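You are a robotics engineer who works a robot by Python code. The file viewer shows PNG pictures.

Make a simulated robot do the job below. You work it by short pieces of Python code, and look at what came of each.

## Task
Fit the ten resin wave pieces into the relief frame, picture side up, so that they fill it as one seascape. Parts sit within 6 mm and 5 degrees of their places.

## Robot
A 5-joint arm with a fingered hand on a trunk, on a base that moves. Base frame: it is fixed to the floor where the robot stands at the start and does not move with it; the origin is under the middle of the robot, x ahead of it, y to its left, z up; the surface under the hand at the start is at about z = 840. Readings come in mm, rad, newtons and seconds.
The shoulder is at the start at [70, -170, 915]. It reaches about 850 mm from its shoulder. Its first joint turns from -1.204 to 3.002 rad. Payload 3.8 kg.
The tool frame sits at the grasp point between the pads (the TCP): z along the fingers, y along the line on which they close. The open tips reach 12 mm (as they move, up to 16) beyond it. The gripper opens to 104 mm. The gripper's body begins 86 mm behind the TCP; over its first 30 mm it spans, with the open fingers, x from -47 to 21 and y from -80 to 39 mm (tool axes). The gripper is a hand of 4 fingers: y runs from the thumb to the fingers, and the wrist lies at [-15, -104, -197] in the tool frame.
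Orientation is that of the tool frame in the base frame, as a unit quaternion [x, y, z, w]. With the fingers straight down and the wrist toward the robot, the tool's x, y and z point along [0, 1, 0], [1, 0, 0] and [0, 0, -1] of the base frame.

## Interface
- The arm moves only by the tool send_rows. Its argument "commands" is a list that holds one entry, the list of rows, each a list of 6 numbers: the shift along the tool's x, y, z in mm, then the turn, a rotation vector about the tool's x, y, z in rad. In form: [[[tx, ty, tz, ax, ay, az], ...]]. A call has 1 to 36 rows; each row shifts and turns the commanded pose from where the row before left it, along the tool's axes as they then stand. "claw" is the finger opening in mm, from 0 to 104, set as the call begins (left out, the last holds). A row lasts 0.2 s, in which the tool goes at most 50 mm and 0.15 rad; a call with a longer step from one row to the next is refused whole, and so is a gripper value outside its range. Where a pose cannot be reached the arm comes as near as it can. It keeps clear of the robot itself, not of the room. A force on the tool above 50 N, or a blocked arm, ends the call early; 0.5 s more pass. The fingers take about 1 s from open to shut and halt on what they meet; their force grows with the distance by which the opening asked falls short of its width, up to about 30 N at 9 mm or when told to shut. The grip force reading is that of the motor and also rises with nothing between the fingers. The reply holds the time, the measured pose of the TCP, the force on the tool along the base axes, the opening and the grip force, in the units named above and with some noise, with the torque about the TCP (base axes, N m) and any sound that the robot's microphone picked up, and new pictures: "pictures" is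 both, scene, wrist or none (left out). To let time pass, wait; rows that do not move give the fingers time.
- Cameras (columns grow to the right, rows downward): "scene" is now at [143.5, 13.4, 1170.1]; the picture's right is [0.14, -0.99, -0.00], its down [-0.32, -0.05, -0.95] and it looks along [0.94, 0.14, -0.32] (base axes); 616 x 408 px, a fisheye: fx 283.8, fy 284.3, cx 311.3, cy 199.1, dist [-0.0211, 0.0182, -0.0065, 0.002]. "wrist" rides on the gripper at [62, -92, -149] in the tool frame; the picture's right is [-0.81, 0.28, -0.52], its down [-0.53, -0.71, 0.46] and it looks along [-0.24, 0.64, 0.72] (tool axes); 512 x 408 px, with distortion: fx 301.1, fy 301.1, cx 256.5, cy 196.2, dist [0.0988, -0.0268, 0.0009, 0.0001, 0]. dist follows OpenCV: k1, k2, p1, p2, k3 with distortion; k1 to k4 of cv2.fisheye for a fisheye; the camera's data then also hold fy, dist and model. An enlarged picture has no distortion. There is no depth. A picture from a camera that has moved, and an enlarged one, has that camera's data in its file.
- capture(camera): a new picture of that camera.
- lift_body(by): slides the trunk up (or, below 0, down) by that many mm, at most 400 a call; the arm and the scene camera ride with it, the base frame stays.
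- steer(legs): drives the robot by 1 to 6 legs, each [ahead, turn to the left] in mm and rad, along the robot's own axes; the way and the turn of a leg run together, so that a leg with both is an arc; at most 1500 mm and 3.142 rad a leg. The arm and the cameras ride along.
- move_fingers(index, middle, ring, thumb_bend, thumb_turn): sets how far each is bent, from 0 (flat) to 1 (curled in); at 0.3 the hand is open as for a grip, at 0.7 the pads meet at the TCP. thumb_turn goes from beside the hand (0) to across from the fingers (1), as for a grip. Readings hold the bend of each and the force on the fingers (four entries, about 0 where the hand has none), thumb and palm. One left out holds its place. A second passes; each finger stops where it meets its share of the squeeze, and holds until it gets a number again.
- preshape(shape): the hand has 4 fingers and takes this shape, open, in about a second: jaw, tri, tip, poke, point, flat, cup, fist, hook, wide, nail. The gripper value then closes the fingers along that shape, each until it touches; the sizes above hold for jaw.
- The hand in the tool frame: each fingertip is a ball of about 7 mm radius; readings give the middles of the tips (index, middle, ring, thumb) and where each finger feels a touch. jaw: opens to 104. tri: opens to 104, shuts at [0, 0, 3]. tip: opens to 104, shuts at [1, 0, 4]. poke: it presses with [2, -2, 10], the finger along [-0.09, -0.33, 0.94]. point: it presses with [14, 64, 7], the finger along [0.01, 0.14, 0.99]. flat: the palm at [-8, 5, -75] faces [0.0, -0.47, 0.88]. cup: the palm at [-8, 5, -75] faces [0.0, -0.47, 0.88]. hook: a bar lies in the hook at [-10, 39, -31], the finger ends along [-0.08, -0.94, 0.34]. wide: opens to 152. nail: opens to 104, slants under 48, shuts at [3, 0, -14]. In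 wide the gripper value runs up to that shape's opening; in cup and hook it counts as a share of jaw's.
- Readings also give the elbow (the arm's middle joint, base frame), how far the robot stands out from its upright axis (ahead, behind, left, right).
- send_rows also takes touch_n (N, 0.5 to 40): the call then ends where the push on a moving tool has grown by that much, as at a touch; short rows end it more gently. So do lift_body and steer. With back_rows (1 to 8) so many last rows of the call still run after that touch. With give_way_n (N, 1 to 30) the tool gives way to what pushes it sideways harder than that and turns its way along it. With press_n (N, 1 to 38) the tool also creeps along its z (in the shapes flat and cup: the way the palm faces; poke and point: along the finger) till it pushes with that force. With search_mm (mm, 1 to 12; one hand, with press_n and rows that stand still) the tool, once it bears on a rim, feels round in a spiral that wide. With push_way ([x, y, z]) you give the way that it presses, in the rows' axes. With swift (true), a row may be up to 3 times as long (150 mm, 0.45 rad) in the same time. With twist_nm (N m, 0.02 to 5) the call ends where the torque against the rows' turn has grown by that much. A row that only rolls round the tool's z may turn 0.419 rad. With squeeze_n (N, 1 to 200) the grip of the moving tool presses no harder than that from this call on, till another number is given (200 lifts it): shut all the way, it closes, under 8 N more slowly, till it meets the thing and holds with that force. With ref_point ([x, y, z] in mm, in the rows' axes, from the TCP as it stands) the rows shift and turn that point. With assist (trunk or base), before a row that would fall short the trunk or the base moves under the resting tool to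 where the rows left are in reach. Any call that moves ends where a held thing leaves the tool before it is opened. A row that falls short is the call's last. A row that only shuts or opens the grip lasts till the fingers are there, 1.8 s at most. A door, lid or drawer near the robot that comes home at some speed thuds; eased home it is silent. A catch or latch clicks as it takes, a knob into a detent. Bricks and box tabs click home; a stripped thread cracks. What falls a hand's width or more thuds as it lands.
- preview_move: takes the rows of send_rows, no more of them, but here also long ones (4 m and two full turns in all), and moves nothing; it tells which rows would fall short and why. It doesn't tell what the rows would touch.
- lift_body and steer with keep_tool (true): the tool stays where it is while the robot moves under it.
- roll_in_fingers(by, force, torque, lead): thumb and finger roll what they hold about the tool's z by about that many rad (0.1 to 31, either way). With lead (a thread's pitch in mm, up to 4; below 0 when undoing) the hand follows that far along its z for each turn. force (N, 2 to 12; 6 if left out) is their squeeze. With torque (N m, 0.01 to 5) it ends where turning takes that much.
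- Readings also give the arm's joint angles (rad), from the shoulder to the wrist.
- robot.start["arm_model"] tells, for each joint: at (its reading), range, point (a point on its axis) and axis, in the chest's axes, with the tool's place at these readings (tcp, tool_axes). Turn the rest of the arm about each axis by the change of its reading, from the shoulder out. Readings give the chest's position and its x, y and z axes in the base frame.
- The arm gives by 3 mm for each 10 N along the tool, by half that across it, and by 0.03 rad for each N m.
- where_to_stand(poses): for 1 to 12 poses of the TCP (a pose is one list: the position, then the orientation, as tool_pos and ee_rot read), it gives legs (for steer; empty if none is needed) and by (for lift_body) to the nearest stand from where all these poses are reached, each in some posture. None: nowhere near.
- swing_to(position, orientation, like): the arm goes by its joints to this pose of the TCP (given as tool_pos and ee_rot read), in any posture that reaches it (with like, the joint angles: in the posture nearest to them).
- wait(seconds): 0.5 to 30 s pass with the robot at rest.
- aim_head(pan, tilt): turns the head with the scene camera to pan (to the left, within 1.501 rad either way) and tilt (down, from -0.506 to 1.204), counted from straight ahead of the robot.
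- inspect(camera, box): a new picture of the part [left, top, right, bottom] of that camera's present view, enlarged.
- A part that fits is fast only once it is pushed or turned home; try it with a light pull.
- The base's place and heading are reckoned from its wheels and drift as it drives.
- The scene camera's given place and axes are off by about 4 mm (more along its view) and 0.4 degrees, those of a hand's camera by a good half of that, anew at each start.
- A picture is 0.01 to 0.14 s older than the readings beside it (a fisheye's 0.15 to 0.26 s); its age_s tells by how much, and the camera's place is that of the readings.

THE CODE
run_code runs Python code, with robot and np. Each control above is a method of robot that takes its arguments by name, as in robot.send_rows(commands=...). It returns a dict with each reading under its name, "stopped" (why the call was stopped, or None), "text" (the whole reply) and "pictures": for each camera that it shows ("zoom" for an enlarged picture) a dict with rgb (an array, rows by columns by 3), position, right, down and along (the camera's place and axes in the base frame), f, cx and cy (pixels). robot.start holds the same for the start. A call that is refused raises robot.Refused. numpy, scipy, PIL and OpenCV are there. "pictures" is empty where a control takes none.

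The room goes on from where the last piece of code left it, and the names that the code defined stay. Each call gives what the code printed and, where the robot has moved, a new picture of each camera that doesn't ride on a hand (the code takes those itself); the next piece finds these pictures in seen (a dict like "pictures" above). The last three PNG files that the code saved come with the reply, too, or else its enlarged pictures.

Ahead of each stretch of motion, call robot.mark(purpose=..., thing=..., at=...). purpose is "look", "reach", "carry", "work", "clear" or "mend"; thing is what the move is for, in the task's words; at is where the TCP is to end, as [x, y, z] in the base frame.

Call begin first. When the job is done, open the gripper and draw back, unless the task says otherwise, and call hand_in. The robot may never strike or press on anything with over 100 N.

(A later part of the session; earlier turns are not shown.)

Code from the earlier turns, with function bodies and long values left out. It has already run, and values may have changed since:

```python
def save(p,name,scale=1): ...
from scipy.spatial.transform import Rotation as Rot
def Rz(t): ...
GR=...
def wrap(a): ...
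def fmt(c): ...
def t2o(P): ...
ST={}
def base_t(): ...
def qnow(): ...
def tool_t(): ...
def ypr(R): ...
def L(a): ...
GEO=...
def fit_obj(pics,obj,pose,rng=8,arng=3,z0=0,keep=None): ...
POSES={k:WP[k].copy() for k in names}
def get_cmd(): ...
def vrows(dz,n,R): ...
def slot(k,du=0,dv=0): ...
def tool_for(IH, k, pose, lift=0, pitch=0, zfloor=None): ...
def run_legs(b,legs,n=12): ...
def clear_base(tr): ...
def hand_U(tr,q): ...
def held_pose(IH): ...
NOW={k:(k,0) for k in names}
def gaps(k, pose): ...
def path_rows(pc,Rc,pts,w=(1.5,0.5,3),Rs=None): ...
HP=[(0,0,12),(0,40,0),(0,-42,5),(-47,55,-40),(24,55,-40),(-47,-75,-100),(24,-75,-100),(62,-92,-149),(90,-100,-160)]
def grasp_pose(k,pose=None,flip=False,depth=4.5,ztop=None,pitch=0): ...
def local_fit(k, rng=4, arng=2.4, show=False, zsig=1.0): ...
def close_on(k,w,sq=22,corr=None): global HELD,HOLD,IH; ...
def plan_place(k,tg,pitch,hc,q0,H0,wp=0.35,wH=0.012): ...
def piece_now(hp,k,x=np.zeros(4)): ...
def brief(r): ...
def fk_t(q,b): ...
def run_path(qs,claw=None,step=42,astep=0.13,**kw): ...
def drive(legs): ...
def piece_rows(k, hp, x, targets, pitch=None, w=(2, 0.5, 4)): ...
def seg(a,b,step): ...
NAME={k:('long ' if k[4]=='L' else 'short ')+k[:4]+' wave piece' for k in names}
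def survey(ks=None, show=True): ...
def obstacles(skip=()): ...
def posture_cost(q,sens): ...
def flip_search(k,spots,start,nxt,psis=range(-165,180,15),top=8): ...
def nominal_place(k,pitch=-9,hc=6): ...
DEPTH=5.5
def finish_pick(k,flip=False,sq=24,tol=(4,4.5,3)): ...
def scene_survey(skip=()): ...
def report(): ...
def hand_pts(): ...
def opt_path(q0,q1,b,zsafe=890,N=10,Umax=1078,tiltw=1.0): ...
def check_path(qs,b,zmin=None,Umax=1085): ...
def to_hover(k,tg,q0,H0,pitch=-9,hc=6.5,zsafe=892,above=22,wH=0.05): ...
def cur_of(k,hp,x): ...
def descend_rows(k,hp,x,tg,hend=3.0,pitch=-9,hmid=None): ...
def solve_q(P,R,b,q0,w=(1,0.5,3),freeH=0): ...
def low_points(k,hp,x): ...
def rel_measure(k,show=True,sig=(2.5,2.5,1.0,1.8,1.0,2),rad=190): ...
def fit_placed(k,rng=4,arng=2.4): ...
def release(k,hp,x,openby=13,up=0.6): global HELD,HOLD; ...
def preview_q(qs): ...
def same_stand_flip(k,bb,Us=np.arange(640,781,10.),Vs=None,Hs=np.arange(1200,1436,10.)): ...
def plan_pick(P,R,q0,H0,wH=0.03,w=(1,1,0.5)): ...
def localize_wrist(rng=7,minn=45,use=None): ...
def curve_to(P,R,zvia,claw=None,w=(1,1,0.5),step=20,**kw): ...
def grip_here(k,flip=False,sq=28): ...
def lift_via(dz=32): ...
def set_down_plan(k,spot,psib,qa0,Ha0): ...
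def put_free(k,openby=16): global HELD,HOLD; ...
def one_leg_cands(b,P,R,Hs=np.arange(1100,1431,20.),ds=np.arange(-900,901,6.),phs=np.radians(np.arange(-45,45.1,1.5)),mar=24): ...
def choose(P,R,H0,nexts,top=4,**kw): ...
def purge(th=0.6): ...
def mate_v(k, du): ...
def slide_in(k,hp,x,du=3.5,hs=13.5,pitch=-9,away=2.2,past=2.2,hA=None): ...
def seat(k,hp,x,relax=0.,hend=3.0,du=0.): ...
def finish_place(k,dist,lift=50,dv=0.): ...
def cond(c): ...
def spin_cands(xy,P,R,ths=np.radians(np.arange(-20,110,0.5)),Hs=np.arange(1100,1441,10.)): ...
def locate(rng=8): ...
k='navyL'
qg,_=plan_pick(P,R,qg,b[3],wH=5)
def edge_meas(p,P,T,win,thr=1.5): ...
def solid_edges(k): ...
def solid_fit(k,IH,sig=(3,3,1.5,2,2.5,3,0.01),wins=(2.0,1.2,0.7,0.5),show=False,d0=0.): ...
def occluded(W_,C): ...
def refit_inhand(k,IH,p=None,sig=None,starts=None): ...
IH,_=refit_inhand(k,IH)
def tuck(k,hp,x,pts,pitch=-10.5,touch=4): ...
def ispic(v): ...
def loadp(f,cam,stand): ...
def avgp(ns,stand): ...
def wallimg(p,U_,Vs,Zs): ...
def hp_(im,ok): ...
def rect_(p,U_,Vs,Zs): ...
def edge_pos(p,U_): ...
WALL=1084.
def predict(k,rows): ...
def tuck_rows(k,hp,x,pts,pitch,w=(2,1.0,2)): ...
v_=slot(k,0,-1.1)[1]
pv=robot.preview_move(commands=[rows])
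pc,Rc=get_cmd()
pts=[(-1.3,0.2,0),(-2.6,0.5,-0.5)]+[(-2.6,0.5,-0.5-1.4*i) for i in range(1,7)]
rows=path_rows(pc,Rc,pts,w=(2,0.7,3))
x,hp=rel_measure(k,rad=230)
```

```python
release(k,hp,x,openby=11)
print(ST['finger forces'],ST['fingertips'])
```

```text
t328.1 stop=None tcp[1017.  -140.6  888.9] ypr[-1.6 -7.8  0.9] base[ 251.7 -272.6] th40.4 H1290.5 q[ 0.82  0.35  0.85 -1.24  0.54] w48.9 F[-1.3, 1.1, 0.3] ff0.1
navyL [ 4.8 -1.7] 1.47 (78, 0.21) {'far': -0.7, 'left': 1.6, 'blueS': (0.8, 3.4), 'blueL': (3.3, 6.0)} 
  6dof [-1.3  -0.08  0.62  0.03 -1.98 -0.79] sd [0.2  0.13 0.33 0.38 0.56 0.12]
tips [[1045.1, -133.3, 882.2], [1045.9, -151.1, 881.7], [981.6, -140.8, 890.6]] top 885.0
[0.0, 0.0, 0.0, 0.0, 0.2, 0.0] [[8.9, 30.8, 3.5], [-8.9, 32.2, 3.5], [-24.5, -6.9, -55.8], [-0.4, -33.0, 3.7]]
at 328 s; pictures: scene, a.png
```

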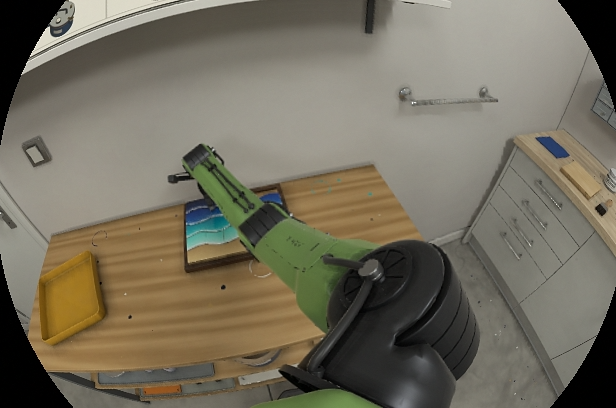

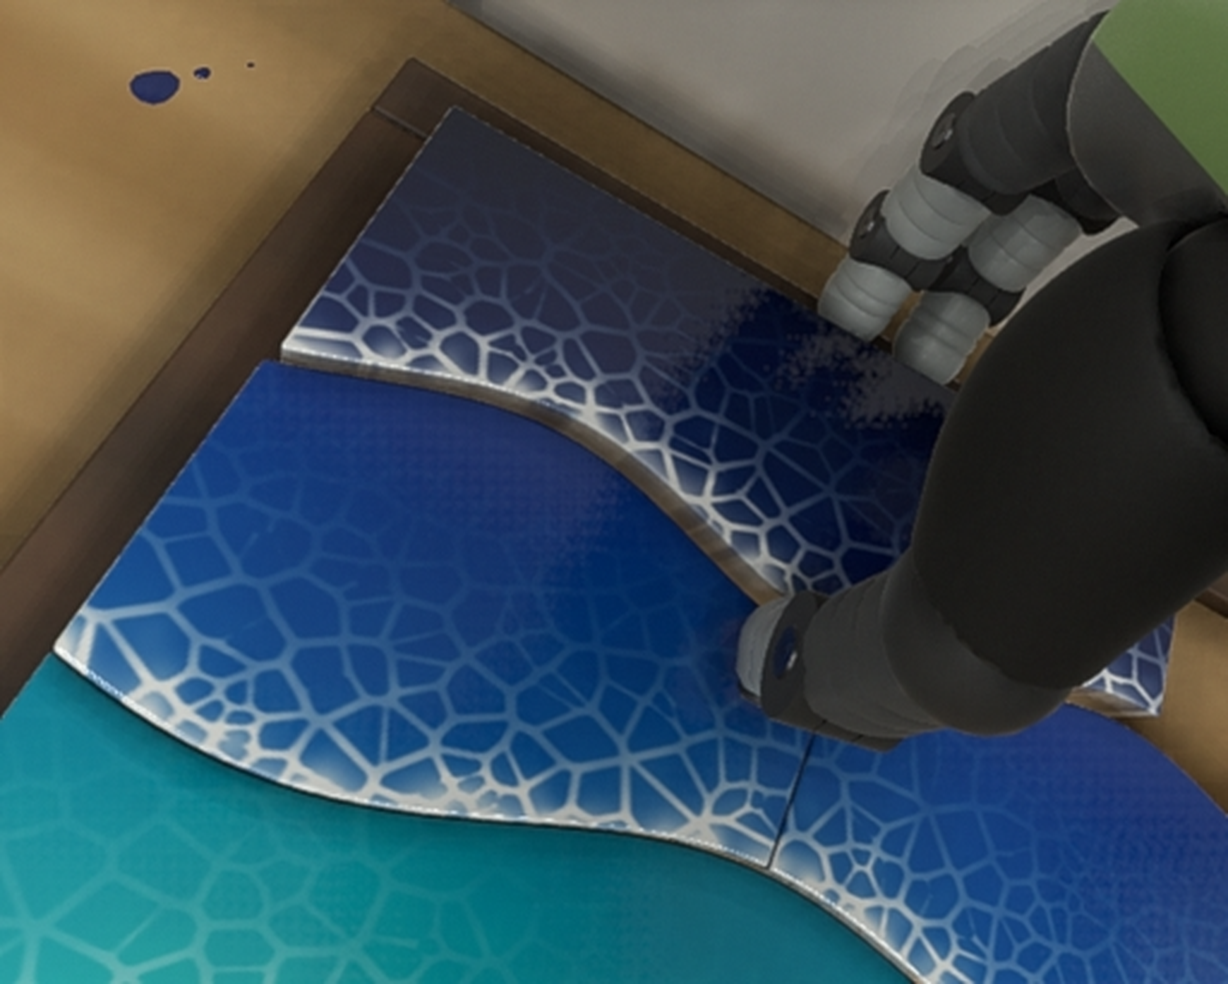

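```python
pc,Rc=get_cmd(); robot.mark(purpose='work',thing=NAME[k],at=L(t2o(pc+[-6,0,0])))
pts=[(-2.2,0,0),(-3.6,0.2,0),(-4.9,0.4,0),(-6.2,0.6,0),(-3.5,0.6,1),(-3.0,0.6,10)]
r=brief(robot.send_rows(commands=[path_rows(pc,Rc,pts,w=(2,0.5,4))],touch_n=4.5,back_rows=2))
print('wall margin',WALL-(tool_t()[0]+np.array(HP)@tool_t()[1].T)[:,0].max())
robot.mark(purpose='clear',thing=NAME[k],at=L(t2o(tool_t()[0]+[0,0,55])))
r=brief(robot.lift_body(by=55.0))
POSES[NOW[k][0]]=slot(k,2.5,-0.5); survey([k])
```

```text
t330.2 stop=None tcp[1015.  -139.3  899.8] ypr[-1.8 -7.8  0.9] base[ 251.9 -272.5] th40.4 H1290.5 q[ 0.81  0.35  0.9  -1.28  0.54] w47.6 F[1.0, 0.0, -0.8] ff0.0
wall margin 8.29934627517855
t331.4 stop=None tcp[1013.6 -139.1  955. ] ypr[-1.8 -7.8  0.9] base[ 252.3 -273.4] th40.4 H1345.3 q[ 0.81  0.35  0.9  -1.28  0.54] w47.0 F[-0.3, 0.7, -0.3] ff0.1
wrist 19 navyL@1 [ 1.1 -0.1] 0.18 (95, 0.24)
sandL [0.4 0.2] 0.1 {'near': 0.3, 'left': 0.4, 'sandS': 1.1, 'mintL': (-0.0, 0.3), 'mintS': (-0.2, 0.7)}
sandS [-0.   0.1] 0.1 {'near': -0.1, 'right': 0.7, 'sandL': 1.1, 'mintL': (0.7, 0.9)}
mintL [0.7 0.4] 0.1 {'right': 0.8, 'sandL': (-0.0, 0.3), 'sandS': (0.7, 0.9), 'mintS': -0.1, 'tealL': (-0.5, 0.5), 'tealS': (-0.1, 0.1)}
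mintS [ 0.7 -0.6] 0.3 {'left': 0.9, 'sandL': (-0.2, 0.7), 'mintL': -0.1, 'tealL': (-0.4, 0.4)}
tealL [ 0.7 -0.6] -0.1 {'left': 0.9, 'mintL': (-0.5, 0.5), 'mintS': (-0.4, 0.4), 'tealS': 0.1, 'blueS': (0.5, 1.4), 'blueL': (0.2, 0.9)}
tealS [0.7 0.3] 0.1 {'right': 0.6, 'mintL': (-0.1, 0.1), 'tealL': 0.1, 'blueL': (0.4, 0.8)}
blueS [ 1.7 -0.4] 0.5 {'left': 1.0, 'tealL': (0.5, 1.5), 'blueL': -0.3, 'navyL': (0.3, 0.7)}
blueL [1.4 0.8] 0.0 {'right': 1.5, 'tealL': (0.2, 0.9), 'tealS': (0.4, 0.8), 'blueS': -0.3, 'navyL': (0.7, 1.5)}
navyL [ 2.3 -0.1] 0.3 {'far': 3.4, 'left': 0.5, 'blueS': (0.3, 0.7), 'blueL': (0.7, 1.5)}
at 331 s; pictures: scene, a.png
```

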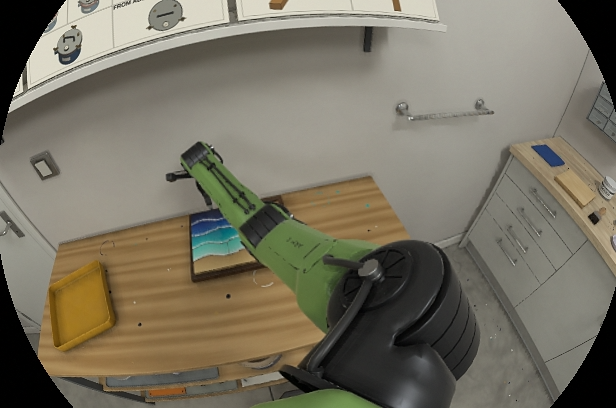

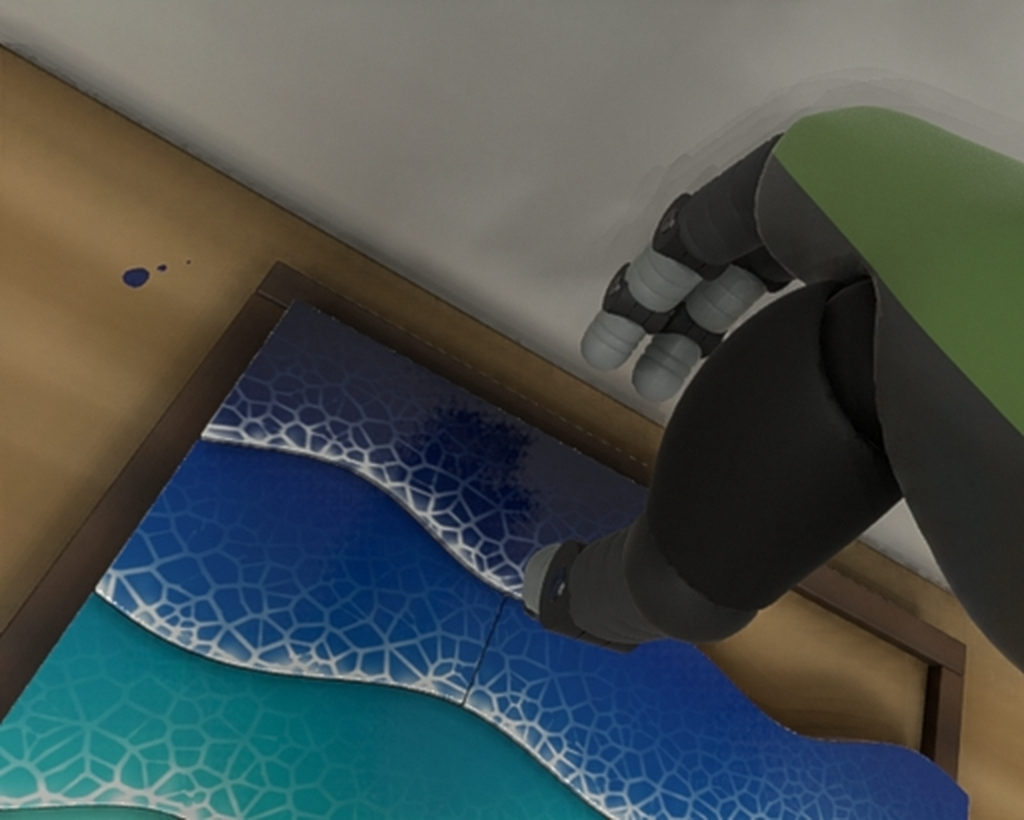

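```python
k='navyS'; GR[k]=(6,1); P,R,w=grasp_pose(k,depth=DEPTH); print(P,ypr(R),w); b=base_t()
C1=one_leg_cands(b,P,R,ds=np.arange(-260,0,4.),phs=np.radians(np.arange(0,35,0.5)),Hs=np.array([1330.,1340,1345,1350])); print(len(C1))
c1=np.abs(C1[:,11])/200+np.abs(C1[:,12])*3+np.abs(C1[:,3]-1345)/30+C1[:,9]
Pn,Rn=nominal_place(k,pitch=-8); print(Pn,ypr(Rn))
for i in np.argsort(c1)[:8]:
    C2=one_leg_cands(np.r_[C1[i,:3],1400],Pn,Rn,ds=np.arange(0,260,4.),phs=np.radians(np.arange(-45,0,0.5)),Hs=np.arange(1200,1400,20.)); s=''
    if len(C2): j=np.argmin(C2[:,9]+np.abs(C2[:,3]-1345)/100+np.abs(C2[:,11])/200); s=fmt(C2[j])+str(C2[j,11:].round(2))
    print(f'{c1[i]:.1f}',fmt(C1[i]),C1[i,11:].round(3),'->',s)
g=C1[np.argmin(c1)]; legs=[[float(round(g[11],1)),float(round(g[12]*0.98,4))]]; tr=run_legs(b,legs)
print(legs,clear_base(tr),[round((fk_t(qnow(),np.r_[t_[:3],b[3]])[0]+np.array(HP)@fk_t(qnow(),np.r_[t_[:3],b[3]])[1].T)[:,0].max()) for t_ in tr])
```

```text
[ 735.44390465 -432.42473619  867.84078531] [88.71604503 -0.          0.        ] 49.44999999999719
65
[1016.83819249 -276.80176685  889.75501853] [ 1.00982555 -7.99877358  0.14053342]
3.0 U162 V-372 th54 H1340 q[-0.95  1.46  1.44  0.47  0.99] cost1.4 sens0.00 [-134.184    0.244] -> U251 V-298 th25 H1300 q[ 0.89  0.22  0.72 -1.13  0.29] cost0.0 sens0.00[117.42  -0.51]
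3.1 U163 V-373 th55 H1345 q[-0.97  1.45  1.43  0.48  0.99] cost1.6 sens0.00 [-134.03     0.262] -> U251 V-298 th25 H1300 q[ 0.89  0.22  0.72 -1.13  0.29] cost0.0 sens0.00[117.15  -0.52]
3.1 U159 V-376 th55 H1340 q[-0.96  1.46  1.43  0.47  1.  ] cost1.4 sens0.00 [-138.707    0.253] -> U252 V-298 th25 H1300 q[ 0.89  0.22  0.72 -1.13  0.29] cost0.0 sens0.00[122.85  -0.51]
3.1 U160 V-377 th56 H1345 q[-0.97  1.45  1.42  0.48  0.99] cost1.6 sens0.00 [-138.537    0.271] -> U252 V-298 th25 H1300 q[ 0.89  0.22  0.72 -1.13  0.29] cost0.0 sens0.00[122.54  -0.53]
3.2 U156 V-380 th55 H1340 q[-0.96  1.47  1.42  0.48  1.01] cost1.5 sens0.00 [-143.201    0.262] -> U249 V-301 th26 H1300 q[ 0.91  0.22  0.69 -1.12  0.29] cost0.1 sens0.00[122.87  -0.51]
3.2 U158 V-380 th56 H1345 q[-0.98  1.45  1.41  0.48  1.  ] cost1.7 sens0.00 [-143.024    0.279] -> U249 V-301 th26 H1300 q[ 0.9   0.22  0.69 -1.12  0.29] cost0.1 sens0.00[122.58  -0.53]
3.3 U154 V-384 th56 H1340 q[-0.96  1.47  1.42  0.48  1.01] cost1.6 sens0.00 [-147.667    0.271] -> U250 V-300 th26 H1300 q[ 0.91  0.22  0.69 -1.12  0.3 ] cost0.1 sens0.00[128.14  -0.52]
3.3 U155 V-384 th57 H1345 q[-0.98  1.45  1.41  0.48  1.01] cost1.7 sens0.00 [-147.494    0.288] -> U250 V-301 th26 H1300 q[ 0.9   0.22  0.69 -1.12  0.3 ] cost0.1 sens0.00[127.84  -0.54]
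[[-134.2, 0.2395]] 37.685140159955836 [1074, 1062, 1051, 1040, 1029, 1018, 1007, 996, 985, 973, 961, 949, 937]
at 331 s; pictures: none, as the robot has not moved
```

```python
robot.mark(purpose='reach',thing=NAME[k],at=L(t2o(P)))
drive(legs); locate()
P,R,w=grasp_pose(k,depth=DEPTH); b=base_t()
qg,Hg=plan_pick(P,R,g[4:9],b[3],wH=0.01); plan_pick(P,R,g[4:9],b[3],wH=5)
for dz in (12,24,36): q,p,R_,_,e=solve_q(P+[0,0,dz],R,b,qg,w=(1,1,1)); print(dz,q.round(2),e.round(1))
```

```text
t333.9 stop=None tcp[869.7 -70.9 954.1] ypr[11.7 -8.   1. ] base[ 157.9 -373.7] th53.6 H1347.0 q[ 0.81  0.35  0.89 -1.28  0.54] w47.0 F[0.0, 0.0, -0.3] ff0.0
expected [ 161.4 -372.2] 54.2 settled by [-0.5 -0.2]
  wrist mintL [ 0.7 -3.1] 0.14 (62, 0.19) 
Traceback (most recent call last):
  File "code201", line 2, in <module>
    drive(legs); locate()
                 ~~~~~~^^
  File "code164", line 9, in locate
    p=shot(cam,P_[ok],pad=10 if cam=='scene' else 22,ref=ref); ps,ms,inf=fit_obj([p],k,p0,rng,1.2,z0_of(k),keep=keeper(k))
                                                                         ~~~~~~~^^^^^^^^^^^^^^^^^^^^^^^^^^^^^^^^^^^^^^^^^^
  File "code26", line 116, in fit_obj
    s_=least_squares(lambda x: np.concatenate([res_of(m,x) for m in ms]),pose,loss='soft_l1',f_scale=0.3,x_scale=[1,1,0.01]); pose=s_.x
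  File "code26", line 116, in <lambda>
    s_=least_squares(lambda x: np.concatenate([res_of(m,x) for m in ms]),pose,loss='soft_l1',f_scale=0.3,x_scale=[1,1,0.01]); pose=s_.x
                               ~~~~~~~~~~~~~~^^^^^^^^^^^^^^^^^^^^^^^^^^^
ValueError: need at least one array to concatenate
at 334 s; pictures: scene, 1419_zoom.png, 1420_zoom.png
```

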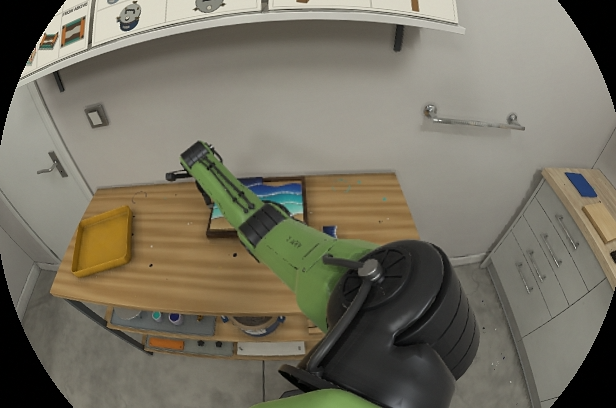

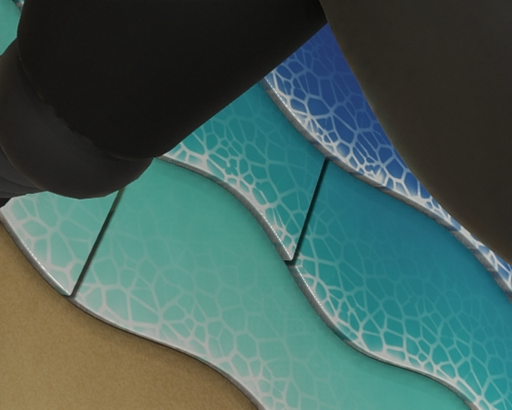

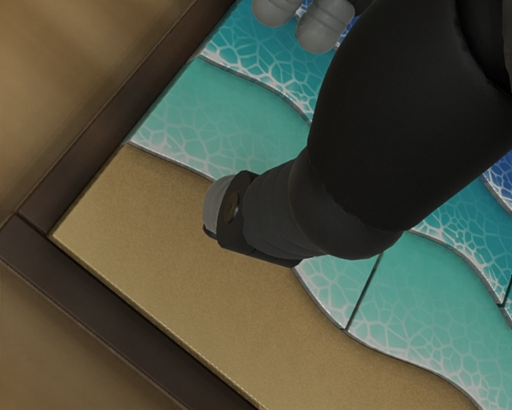

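```python
_fit_obj=fit_obj
def fit_obj(pics,k_,p0,*a,**kw):
    try: return _fit_obj(pics,k_,p0,*a,**kw)
    except ValueError: return np.array(p0,float),[],(0,9.)
locate(rng=6)
P,R,w=grasp_pose(k,depth=DEPTH); b=base_t()
qg,Hg=plan_pick(P,R,g[4:9],b[3],wH=0.01); plan_pick(P,R,g[4:9],b[3],wH=5)
for dz in (12,24,36): q,p,R_,_,e=solve_q(P+[0,0,dz],R,b,qg,w=(1,1,1)); print(dz,q.round(2),e.round(1))
```

```text
wrist mintL [ 0.9 -3. ] 0.46 (50, 0.16) 
  wrist sandL [ 1.9 -6. ] -0.22 (10, 0.03) unused
  wrist tealL [ 1.1 -3. ] -0.13 (59, 0.06) 
  wrist tealS [ 0.5 -3. ] -0.47 (61, 0.07) 
corr [ 0.8 -3. ] -0.09 err [0.6 0.1 0.4]
base [ 156.6 -371.6] 53.73 clear 117
pick q [-1.03  1.54  1.44  0.48  1.03] H 1334.8 left-over [-0.    0.   -0.01]
pick q [-1.    1.47  1.49  0.35  1.02] H 1346.9 left-over [-2.68  0.03 -5.78]
12 [-1.03  1.54  1.44  0.48  1.03] [-0.1  0.  -0. ]
24 [-1.04  1.57  1.39  0.6   1.06] [ 3.6 -1.2  1.8]
36 [-1.04  1.58  1.34  0.71  1.09] [ 6.6 -2.5  3.3]
at 334 s; pictures: a.png
```

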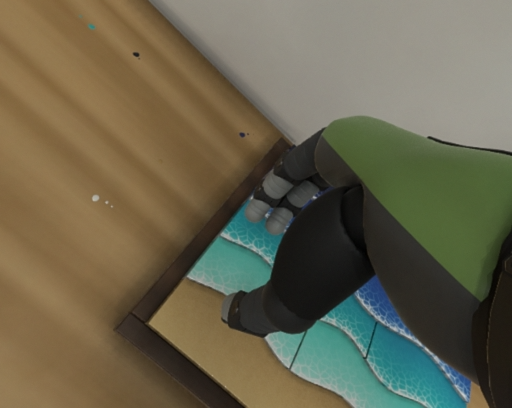

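```python
bH=np.r_[b[:3],Hg+42]; qs=opt_path(qnow(),qg,bH,zsafe=896,N=14,Umax=1040); check_path(qs,bH,890,Umax=1060)
print(np.array([np.r_[fk_t(q,bH)[0],fk_t(q,bH)[2][2],fk_t(q,bH)[2][3],ypr(fk_t(q,bH)[1])] for q in qs]).round(0))
r=brief(robot.lift_body(by=float(round(Hg+42-b[3],1))))
qg,Hg=plan_pick(P,R,qg,Hg,wH=0.01)
qs=opt_path(qnow(),qg,base_t(),zsafe=896,N=14,Umax=1040); check_path(qs,base_t(),888,Umax=1060)
run_path(qs,claw=float(round(w+15)))
ps,ztop=local_fit(k,rng=8,show=True)
P2,R2_,w2=grasp_pose(k,ps,ztop=ztop,depth=DEPTH); pt,Rt=tool_t(); print(P2-pt, ypr(R2_), ypr(Rt))
```

```text
path: lowest 896, farthest 953, tilt 26
[[ 868.  -66.  986.  577. -281. 1179.  796.  -99. 1196.   12.   -8.    1.]
 [ 881.  -89.  968.  571. -311. 1155.  789. -128. 1168.   11.   -2.    2.]
 [ 890. -114.  953.  563. -343. 1134.  780. -159. 1142.   12.    4.    2.]
 [ 895. -140.  941.  554. -379. 1119.  770. -192. 1118.   13.    9.    2.]
 [ 896. -168.  932.  546. -416. 1109.  758. -227. 1098.   15.   14.    2.]
 [ 894. -196.  925.  538. -455. 1106.  747. -264. 1080.   18.   18.    1.]
 [ 888. -224.  921.  532. -495. 1110.  737. -302. 1067.   23.   21.   -0.]
 [ 879. -251.  919.  528. -533. 1122.  728. -340. 1058.   28.   24.   -2.]
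 [ 867. -277.  918.  527. -568. 1141.  721. -379. 1054.   35.   25.   -5.]
 [ 854. -302.  918.  530. -599. 1166.  717. -415. 1054.   43.   24.   -7.]
 [ 837. -326.  917.  537. -622. 1197.  716. -449. 1059.   51.   23.   -9.]
 [ 820. -349.  915.  547. -638. 1230.  717. -479. 1066.   59.   19.  -10.]
 [ 800. -371.  913.  560. -644. 1263.  722. -503. 1076.   67.   15.  -10.]
 [ 780. -392.  912.  576. -642. 1295.  729. -521. 1088.   74.   10.   -8.]
 [ 758. -413.  911.  593. -631. 1323.  738. -532. 1098.   81.    5.   -5.]
 [ 735. -432.  910.  612. -612. 1346.  748. -537. 1107.   89.   -0.   -0.]]
t334.9 stop=None tcp[867.4 -67.1 983.3] ypr[11.8 -8.   1. ] base[ 157.  -372.2] th53.7 H1375.2 q[ 0.81  0.35  0.89 -1.28  0.54] w47.0 F[-0.3, 0.3, -0.6] ff0.0
pick q [-1.03  1.54  1.44  0.48  1.03] H 1334.8 left-over [-0.  0. -0.]
path: lowest 896, farthest 953, tilt 26
t339.0 stop=None tcp[ 733.5 -433.3  909.2] ypr[88.6 -0.2 -0.2] base[ 156.3 -372.2] th53.7 H1378.2 q[-1.03  1.54  1.45  0.47  1.02] w64.8 F[0.5, -0.4, 0.0] ff0.0
navyS seen at [ 0.9 -0.3] -0.15 dz 2.19 n 67 med 0.07
[  1.04237166   0.04476394 -39.92446329] [88.56632093 -0.          0.        ] [88.77524175 -0.07436534 -0.15802921]
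at 339 s; pictures: scene, a.png
```

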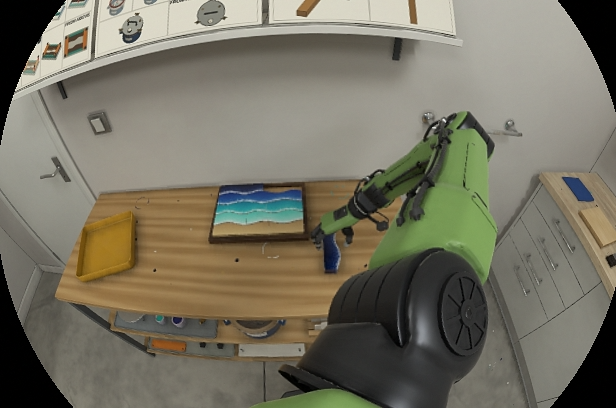

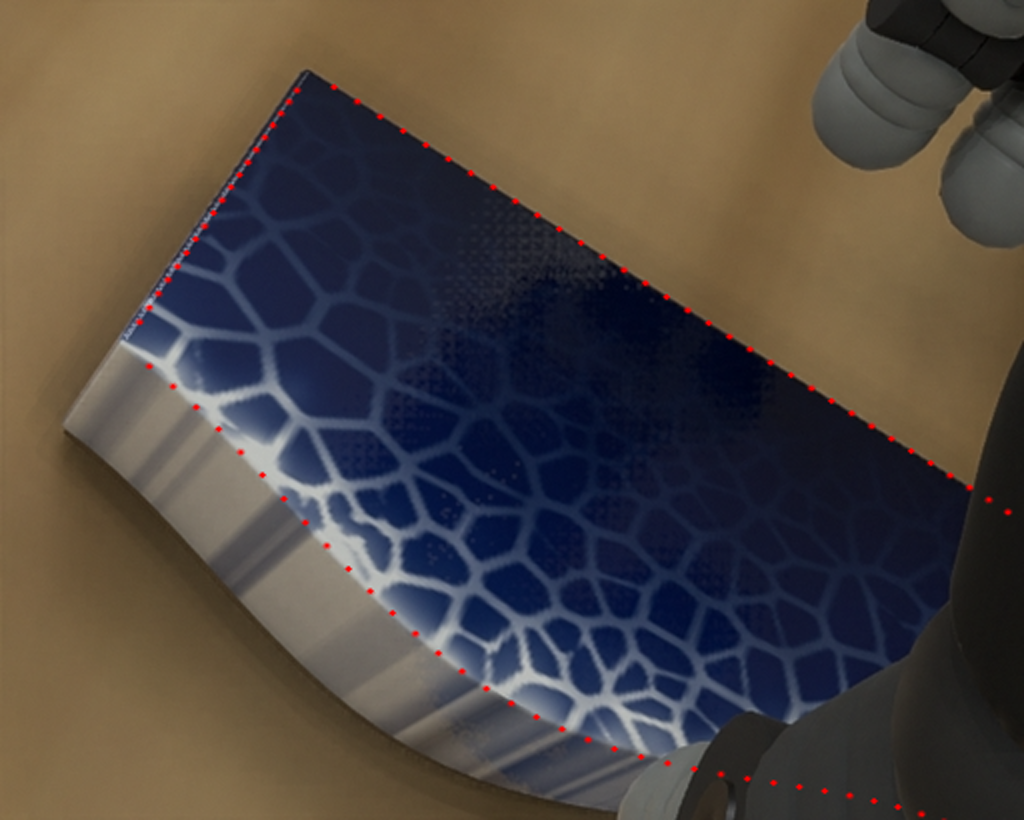

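```python
def solid_free(k,ps,zt_):
    pt,Rt=tool_t(); I_=(Rt.T@Rz(ps[2]),Rt.T@(np.r_[ps[:2],zt_]-pt)); I_,x_=solid_fit(k,I_,sig=(3,3,2.0,0.3,0.3,2,0.01),wins=(2.5,1.5,0.8,0.5)); h_=held_pose(I_)
    return np.r_[h_[1][:2],np.arctan2(h_[0][1,0],h_[0][0,0])],h_[1][2]
ps2,zt2=solid_free(k,ps,GEO['zt']+GEO['navy']); print(ps2-ps,zt2-GEO['zt']-GEO['navy'])
P2,R2_,w2=grasp_pose(k,ps2,ztop=zt2,depth=DEPTH); pt,Rt=tool_t(); print((P2-pt).round(1))
assert np.abs(P2-pt)[:2].max()<4
r=brief(robot.lift_body(by=float(round(P2[2]-pt[2],1)))); assert not r['stopped']
ps2,zt2=solid_free(k,ps2,zt2); P2,R2_,w2=grasp_pose(k,ps2,ztop=zt2,depth=DEPTH); pt,Rt=tool_t(); print('left',(P2-pt).round(1))
dz=P2[2]-pt[2]; assert abs(dz)<4
r=close_on(k,w2,30,vrows(dz,1,Rt) if abs(dz)>1.3 else None)
IH,_=refit_inhand(k,IH); print(IH[1].round(1))
```

```text
solid fit [ 0.69  0.12  0.99  0.36 -0.39  0.09  0.  ] sd [0.12 0.06 0.2  0.18 0.27 0.08 0.01] {0: (35, -0.01), 1: (26, -0.22), 2: (30, -0.0), 3: (20, -0.15), 5: (10, 0.32), 6: (10, 0.0)}
[-0.0908185   0.69361185  0.00148855] 0.9893539773624056
[  1.    0.7 -41.1]
t340.1 stop=None tcp[ 735.6 -431.2  866.5] ypr[88.6 -0.2 -0.2] base[ 156.5 -372.2] th53.7 H1336.1 q[-1.03  1.54  1.45  0.47  1.02] w64.8 F[-0.1, -1.0, 0.0] ff0.1
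solid fit [ 0.93  0.38 -2.43 -0.3  -0.24 -0.54 -0.  ] sd [0.11 0.05 0.16 0.14 0.24 0.09 0.01] {0: (15, 0.02), 1: (30, -0.13), 2: (26, 0.04), 3: (20, -0.01), 4: (10, 0.04), 5: (10, 0.03), 6: (10, -0.05)}
left [ 0.2  0.3 -0.1]
t341.7 stop=None tcp[ 734.9 -432.4  865.8] ypr[88.6 -0.2 -0.2] base[ 157.  -371.6] th53.7 H1336.0 q[-1.03  1.54  1.45  0.47  1.02] w37.9 F[-0.7, 0.6, 0.2] ff29.6
[14.4, 15.0, 0.0, 0.0, 29.3, 0.1] [[7.7, 25.6, 3.4], [-9.2, 23.5, 3.1], None, [1.3, -25.1, 2.6]]
navyS seen at [-0.5 -2. ] -2.15 dz -0.5 n 68 med 0.06
in hand [-6.1  1.4 -2.8] -3.0
solid fit [ 0.22 -0.04 -0.13 -0.23 -0.51 -0.11  0.  ] sd [0.11 0.05 0.15 0.14 0.27 0.09 0.01] {0: (15, -0.01), 1: (29, -0.1), 2: (26, 0.02), 3: (20, -0.01), 4: (12, 0.03), 5: (10, 0.03), 6: (10, -0.06)}
[-6.1  1.6 -2.7]
at 342 s; pictures: scene, a.png
```

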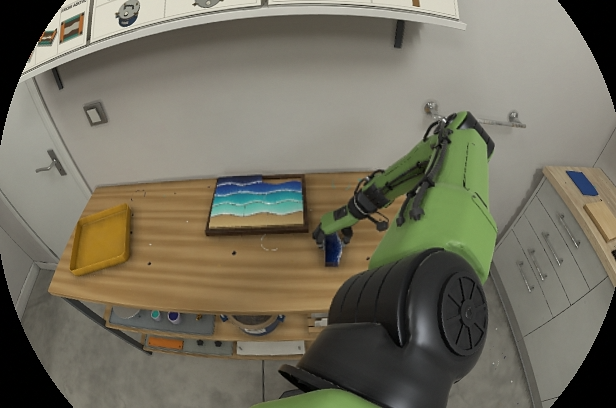

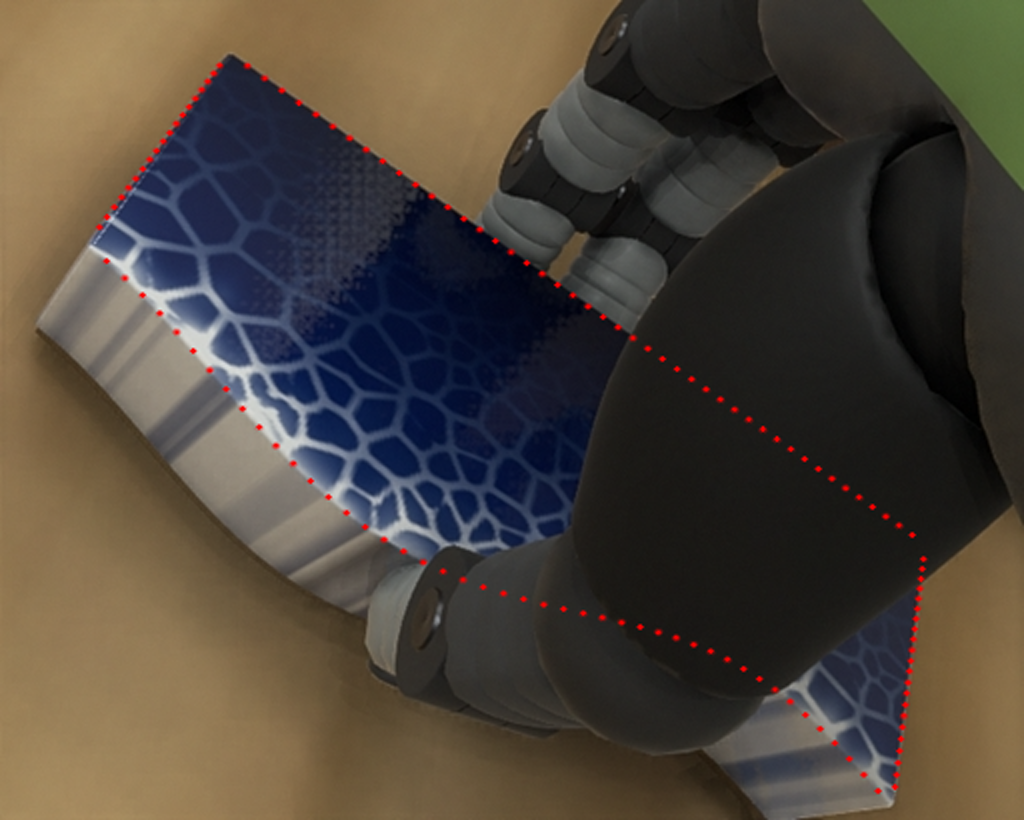

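```python
tg=slot(k,3.0,0)
robot.mark(purpose='carry',thing=NAME[k],at=L(t2o(tool_for(IH,k,tg,8,-7.5)[0])))
r=brief(robot.lift_body(by=64.0))
IH,_=refit_inhand(k,IH); print(IH[1].round(1),Rot.from_matrix(held_pose(IH)[0]).as_euler('ZYX',degrees=True).round(1))
def wall_margin(P_,R_): return WALL-(P_+np.array(HP)@R_.T)[:,0].max()
for pit in (-6,-7.5,-9):
    Pp,Rp=tool_for(IH,k,tg,8,pit); print(pit,Pp.round(1),ypr(Rp).round(1),'wall margin',wall_margin(Pp,Rp).round(1),(WALL-(Pp+np.array(HP)@Rp.T)[3:5,0]).round(1))
Pp,Rp=tool_for(IH,k,tg,8,-7); b=base_t()
C1=one_leg_cands(b,Pp,Rp,ds=np.arange(0,260,3.),phs=np.radians(np.arange(-45,0,0.25)),Hs=np.arange(1200,1400,20.))
c1=np.abs(C1[:,11])/200+np.abs(C1[:,12])*3+np.abs(C1[:,3]-1400)/100+C1[:,9]+np.clip(0.8-C1[:,6],0,None)*8
for i in np.argsort(c1)[:8]: print(f'{c1[i]:.1f}',fmt(C1[i]),C1[i,11:].round(3),round(clear_base([C1[i,:3]])))
print(gaps(k,tg),mate_v(k,3.0),slot(k))
save(np.zeros((8,8,3),np.uint8),'a.png')
```

```text
t343.1 stop=None tcp[ 733.4 -432.9  931.1] ypr[88.6 -0.2 -0.1] base[ 158.9 -373.8] th53.7 H1398.5 q[-1.03  1.54  1.45  0.47  1.02] w37.2 F[0.1, -0.2, -2.5] ff27.9
solid fit [ 0.05 -0.34 -0.09  0.55 -0.08  2.39  0.  ] sd [0.12 0.05 0.16 0.14 0.28 0.09 0.01] {0: (15, -0.01), 1: (28, -0.07), 2: (26, 0.02), 3: (20, 0.09), 4: (10, 0.08), 5: (10, -0.19), 6: (10, -0.07)}
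solid fit [ 0.   -0.01 -0.02  0.02 -0.02  0.    0.  ] sd [0.12 0.05 0.16 0.14 0.28 0.09 0.01] {0: (15, -0.01), 1: (28, -0.06), 2: (26, 0.02), 3: (20, 0.09), 4: (10, 0.08), 5: (10, -0.19), 6: (10, -0.08)}
[-6.5  1.6 -2.6] [87.9 -0.6  0.4]
-6 [1016.3 -276.2  890.6] [ 0.7 -6.7 -0.4] wall margin 7.8 [7.8 8.8]
-7.5 [1017.  -276.2  890.6] [ 0.7 -8.2 -0.4] wall margin 6.2 [6.2 7.2]
-9 [1017.7 -276.2  890.5] [ 0.7 -9.7 -0.3] wall margin 4.7 [4.7 5.7]
3.2 U251 V-296 th26 H1280 q[ 0.88  0.23  0.8  -1.21  0.3 ] cost0.0 sens0.00 [121.549  -0.48 ] 25
3.3 U246 V-301 th27 H1280 q[ 0.89  0.24  0.78 -1.2   0.3 ] cost0.0 sens0.00 [114.482  -0.471] 31
3.3 U250 V-297 th26 H1300 q[ 0.87  0.24  0.76 -1.15  0.3 ] cost0.0 sens0.00 [120.168  -0.476] 26
3.4 U244 V-302 th27 H1260 q[ 0.91  0.24  0.82 -1.25  0.3 ] cost0.0 sens0.00 [112.139  -0.471] 33
3.4 U242 V-303 th27 H1260 q[ 0.92  0.25  0.8  -1.24  0.3 ] cost0.0 sens0.00 [110.235  -0.467] 34
3.4 U249 V-298 th26 H1280 q[ 0.89  0.24  0.78 -1.2   0.3 ] cost0.0 sens0.00 [119.46   -0.476] 27
3.4 U245 V-301 th26 H1260 q[ 0.9   0.24  0.84 -1.26  0.29] cost0.0 sens0.00 [114.149  -0.476] 31
3.4 U249 V-298 th26 H1260 q[ 0.9   0.23  0.83 -1.26  0.29] cost0.0 sens0.00 [119.268  -0.48 ] 27
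{'far': 3.1, 'right': 0.5, 'blueL': (1.4, 1.9), 'navyL': 0.8} (np.float64(-281.8512707436169), np.float64(-1.0)) [1012.10388965 -282.65127074    0.        ]
at 343 s; pictures: scene, a.png
```

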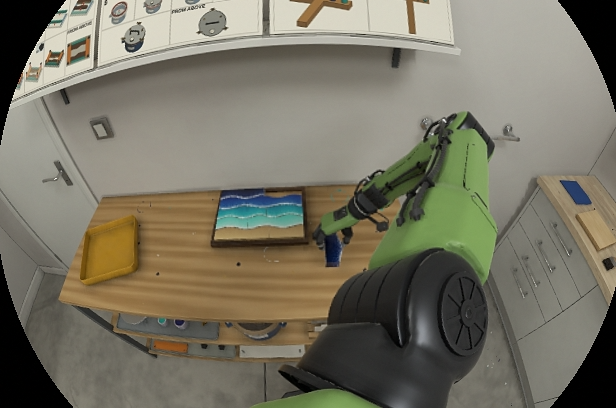

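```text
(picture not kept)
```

```python
IHs=(IH[0]@Rot.from_rotvec(np.radians([0,0,-0.6])).as_matrix(),IH[1]); Pp,Rp=tool_for(IHs,k,tg,8,-6.8)
C1=one_leg_cands(b,Pp,Rp,ds=np.arange(80,150,2.),phs=np.radians(np.arange(-35,-20,0.2)),Hs=np.array([1270.])); g=C1[np.abs(C1[:,0]-243).argmin()]; print(fmt(g),g[11:])
legs=[[float(round(g[11],1)),float(round(g[12]*0.985,4))]]; tr=run_legs(b,legs); print(legs,clear_base(tr),hand_U(tr,qnow()))
drive(legs); locate()
IH,_=refit_inhand(k,IH); print(IH[1].round(1),np.degrees(wrap(np.arctan2(*held_pose(IH)[0][[1,0],0])-np.radians(ypr(tool_t()[1])[0]))).round(1))
for H0 in (1230,1260,1290): plan_place(k,tg,-7,8,g[4:9],H0,wH=0.2)
```

```text
U242 V-303 th27 H1270 q[ 0.91  0.24  0.78 -1.21  0.29] cost0.0 sens0.00 [110.34072189  -0.47472956]
[[110.3, -0.4676]] 34.09400726479612 849.653784885239
t345.7 stop=None tcp[ 728.7 -617.9  930.8] ypr[61.6 -0.1 -0.1] base[ 241.7 -301.9] th26.7 H1399.3 q[-1.03  1.54  1.45  0.47  1.02] w37.2 F[0.7, 0.5, -2.0] ff27.3
expected [ 242.2 -303.1] 26.9 settled by [-0.2  0. ]
  scene blueL [-1.   4.7] 0.09 (173, 0.17) 
  scene mintL [-1.5  4.7] 0.02 (164, 0.18) 
  scene sandL [-1.4  4.4] 0.13 (108, 0.06) 
corr [-1.3  4.6] 0.09 err [0.3 0.3 0.1]
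base [ 243.5 -305.1] 26.56 clear 33
solid fit [-0.14  0.02 -0.06  0.36  0.06  0.13  0.  ] sd [0.12 0.05 0.16 0.14 0.28 0.09 0.01] {0: (16, -0.03), 1: (29, -0.09), 2: (26, 0.02), 3: (20, 0.09), 4: (10, 0.06), 5: (10, -0.18), 6: (10, -0.07)}
[-6.5  1.5 -2.5] -0.6
place q [ 0.96  0.24  0.84 -1.34  0.28] H 1229.9 left-over [0.29 1.5  0.04]
place q [ 0.96  0.24  0.74 -1.25  0.29] H 1259.7 left-over [0.4  1.98 0.05]
place q [ 0.97  0.23  0.6  -1.14  0.29] H 1289.2 left-over [0.63 2.54 0.07]
at 346 s; pictures: scene, a.png
```

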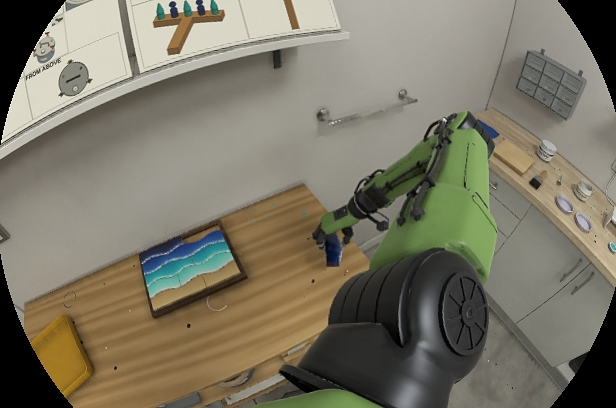

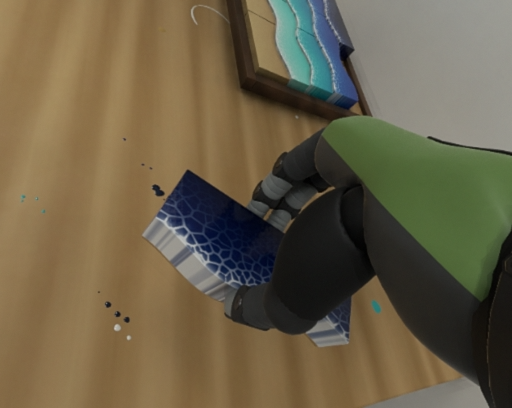

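```python
tgh=slot(k,-3,-3)
qh,Hh=plan_place(k,tgh,-6.5,39,g[4:9],1245,wH=0.3)
bH=base_t(); print('wall margin at hover',wall_margin(*fk_t(qh,bH)[:2]))
qs=opt_path(qnow(),qh,bH,zsafe=899,N=16,Umax=1055,tiltw=3); check_path(qs,bH,893,Umax=1074)
hpts=hand_pts()
print(np.array([np.r_[fk_t(q,bH)[0],ypr(fk_t(q,bH)[1]),(fk_t(q,bH)[0]+hpts@fk_t(q,bH)[1].T)[:,0].max(),fk_t(q,bH)[2][2],fk_t(q,bH)[2][3]] for q in qs]).round(0))
```

```text
place q [ 0.92  0.25  0.97 -1.41  0.29] H 1245.0 left-over [0.1  0.58 0.01]
wall margin at hover 12.57788066183457
path: lowest 898, farthest 1071, tilt 19
[[ 730. -622.  931.   61.   -0.   -0.  798.  538. -727. 1368.  693. -721. 1129.]
 [ 754. -607.  931.   54.    4.   -4.  822.  518. -734. 1350.  685. -703. 1122.]
 [ 776. -593.  933.   46.    8.   -6.  842.  498. -737. 1326.  680. -682. 1114.]
 [ 796. -580.  934.   37.   12.   -7.  859.  481. -735. 1298.  677. -659. 1106.]
 [ 815. -567.  935.   29.   15.   -7.  872.  467. -727. 1267.  676. -633. 1098.]
 [ 832. -554.  935.   20.   18.   -6.  883.  458. -713. 1233.  680. -604. 1091.]
 [ 849. -540.  934.   12.   19.   -4.  895.  455. -692. 1200.  689. -574. 1087.]
 [ 865. -524.  934.    5.   19.   -3.  907.  459. -665. 1169.  703. -543. 1087.]
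 [ 881. -505.  934.   -1.   18.   -1.  922.  469. -634. 1144.  721. -512. 1090.]
 [ 897. -483.  936.   -6.   16.   -0.  942.  485. -601. 1126.  743. -482. 1098.]
 [ 913. -459.  940.   -8.   13.    0.  961.  506. -567. 1115.  767. -454. 1109.]
 [ 929. -434.  948.  -10.   10.    0.  980.  529. -534. 1112.  792. -426. 1125.]
 [ 944. -407.  958.  -10.    6.    0.  998.  554. -502. 1115.  818. -400. 1143.]
 [ 958. -380.  973.   -9.    3.   -0. 1015.  579. -472. 1125.  844. -375. 1165.]
 [ 972. -353.  991.   -8.   -1.   -1. 1030.  603. -444. 1141.  869. -352. 1189.]
 [ 984. -327. 1013.   -5.   -4.   -1. 1044.  627. -418. 1162.  892. -330. 1217.]
 [ 997. -302. 1041.   -3.   -6.   -1. 1057.  649. -395. 1190.  914. -310. 1249.]
 [1011. -279. 1076.    1.   -8.   -1. 1071.  669. -375. 1222.  934. -293. 1286.]]
at 346 s; pictures: none, as the robot has not moved
```

```python
run_path(qs)
x,hp=rel_measure(k,show=False,rad=260)
pn,h,pit,rol=piece_now(hp,k,x); mg=wall_margin(*tool_t())+x[0]; print(pn-tgh,h,'wall margin',mg); assert mg>7
r=brief(robot.lift_body(by=float(round(-(h-40),1))))
x,hp=rel_measure(k,rad=230); low_points(k,hp,x); print('wall margin',wall_margin(*tool_t())+x[0])
```

```text
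t350.2 stop=None tcp[1010.7 -279.9 1075.4] ypr[ 0.6 -7.7 -0.7] base[ 243.5 -304.7] th26.6 H1399.8 q[ 0.91  0.25  0.98 -1.42  0.29] w37.3 F[-0.1, -0.2, -2.4] ff27.7
solid fit [ 0.11 -0.5  -0.31  0.56  0.81 -1.02  0.  ] sd [0.12 0.05 0.16 0.14 0.28 0.09 0.01] {0: (15, 0.0), 1: (29, 0.1), 2: (26, 0.02), 3: (20, 0.05), 4: (10, 0.07), 5: (10, -0.14), 6: (10, -0.07)}
solid fit [ 0.02  0.   -0.01 -0.01  0.1  -0.    0.  ] sd [0.12 0.05 0.16 0.13 0.27 0.09 0.01] {0: (15, 0.0), 1: (29, 0.08), 2: (26, 0.02), 3: (20, 0.07), 4: (11, 0.05), 5: (10, -0.13), 6: (10, -0.08)}
surroundings offset [ 2.54 -0.8   0.13 -0.13] sd [0.06 0.06 0.03 0.19] [('frame', 34, 0.3), ('frame', 10, 0.31), ('tealL', 54, 0.1), ('tealS', 77, 0.28), ('blueS', 26, 0.12), ('blueL', 134, 0.29), ('navyL', 85, 0.16)]
piece [1005.56 -286.42   -1.26] height 193.5 pitch -7.8 roll 0.5 {'far': 11.2, 'right': -3.8, 'blueL': (-9.7, -5.5), 'navyL': 4.3}
[-3.5667967  -0.78473008 -1.25747416] 193.53003585993562 wall margin 16.01611705800162
t352.8 stop=None tcp[1011.5 -280.6  923.7] ypr[ 0.6 -7.6 -0.6] base[ 243.  -305.7] th26.6 H1249.5 q[ 0.91  0.25  0.98 -1.41  0.29] w37.4 F[-0.2, 0.5, -1.9] ff28.4
solid fit [-1.08  0.06  1.28  0.97  0.42  0.42  0.  ] sd [0.12 0.06 0.17 0.14 0.29 0.09 0.01] {0: (15, -0.05), 1: (26, 0.25), 2: (26, -0.05), 3: (20, 0.18), 4: (11, 0.07), 5: (10, -0.15), 6: (10, -0.02)}
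solid fit [-0.04  0.04  0.07  0.   -0.01 -0.01  0.  ] sd [0.12 0.06 0.16 0.14 0.29 0.09 0.01] {0: (15, -0.04), 1: (26, 0.22), 2: (26, -0.04), 3: (20, 0.15), 4: (11, 0.07), 5: (10, -0.14), 6: (10, -0.01)}
surroundings offset [1.67 0.63 0.16 0.7 ] sd [0.09 0.13 0.06 0.18] [('frame', 23, 0.17), ('tealL', 31, 0.39), ('tealS', 35, 0.6), ('blueL', 43, 0.25), ('blueL', 40, 0.2), ('navyL', 57, 0.18)]
piece [1006.08 -285.96   -0.93] height 42.3 pitch -8.2 roll 1.7 {'far': 11.1, 'right': -3.2, 'blueL': (-9.0, -5.4), 'navyL': 3.9}
   far-left h 41.1 gap right 133.5 left 167.3 far 11.2
   far-right h 37.2 gap right -3.1 left 303.8 far 13.6
   near-right h 43.3 gap right -2.5 left 303.3 far 56.3
   near-left h 46.5 gap right 134.0 left 166.8 far 48.6
   lowest h 37.2 gap right -3.1 left 303.8 far 13.6
wall margin 14.510026724258191
at 353 s; pictures: scene, a.png
```

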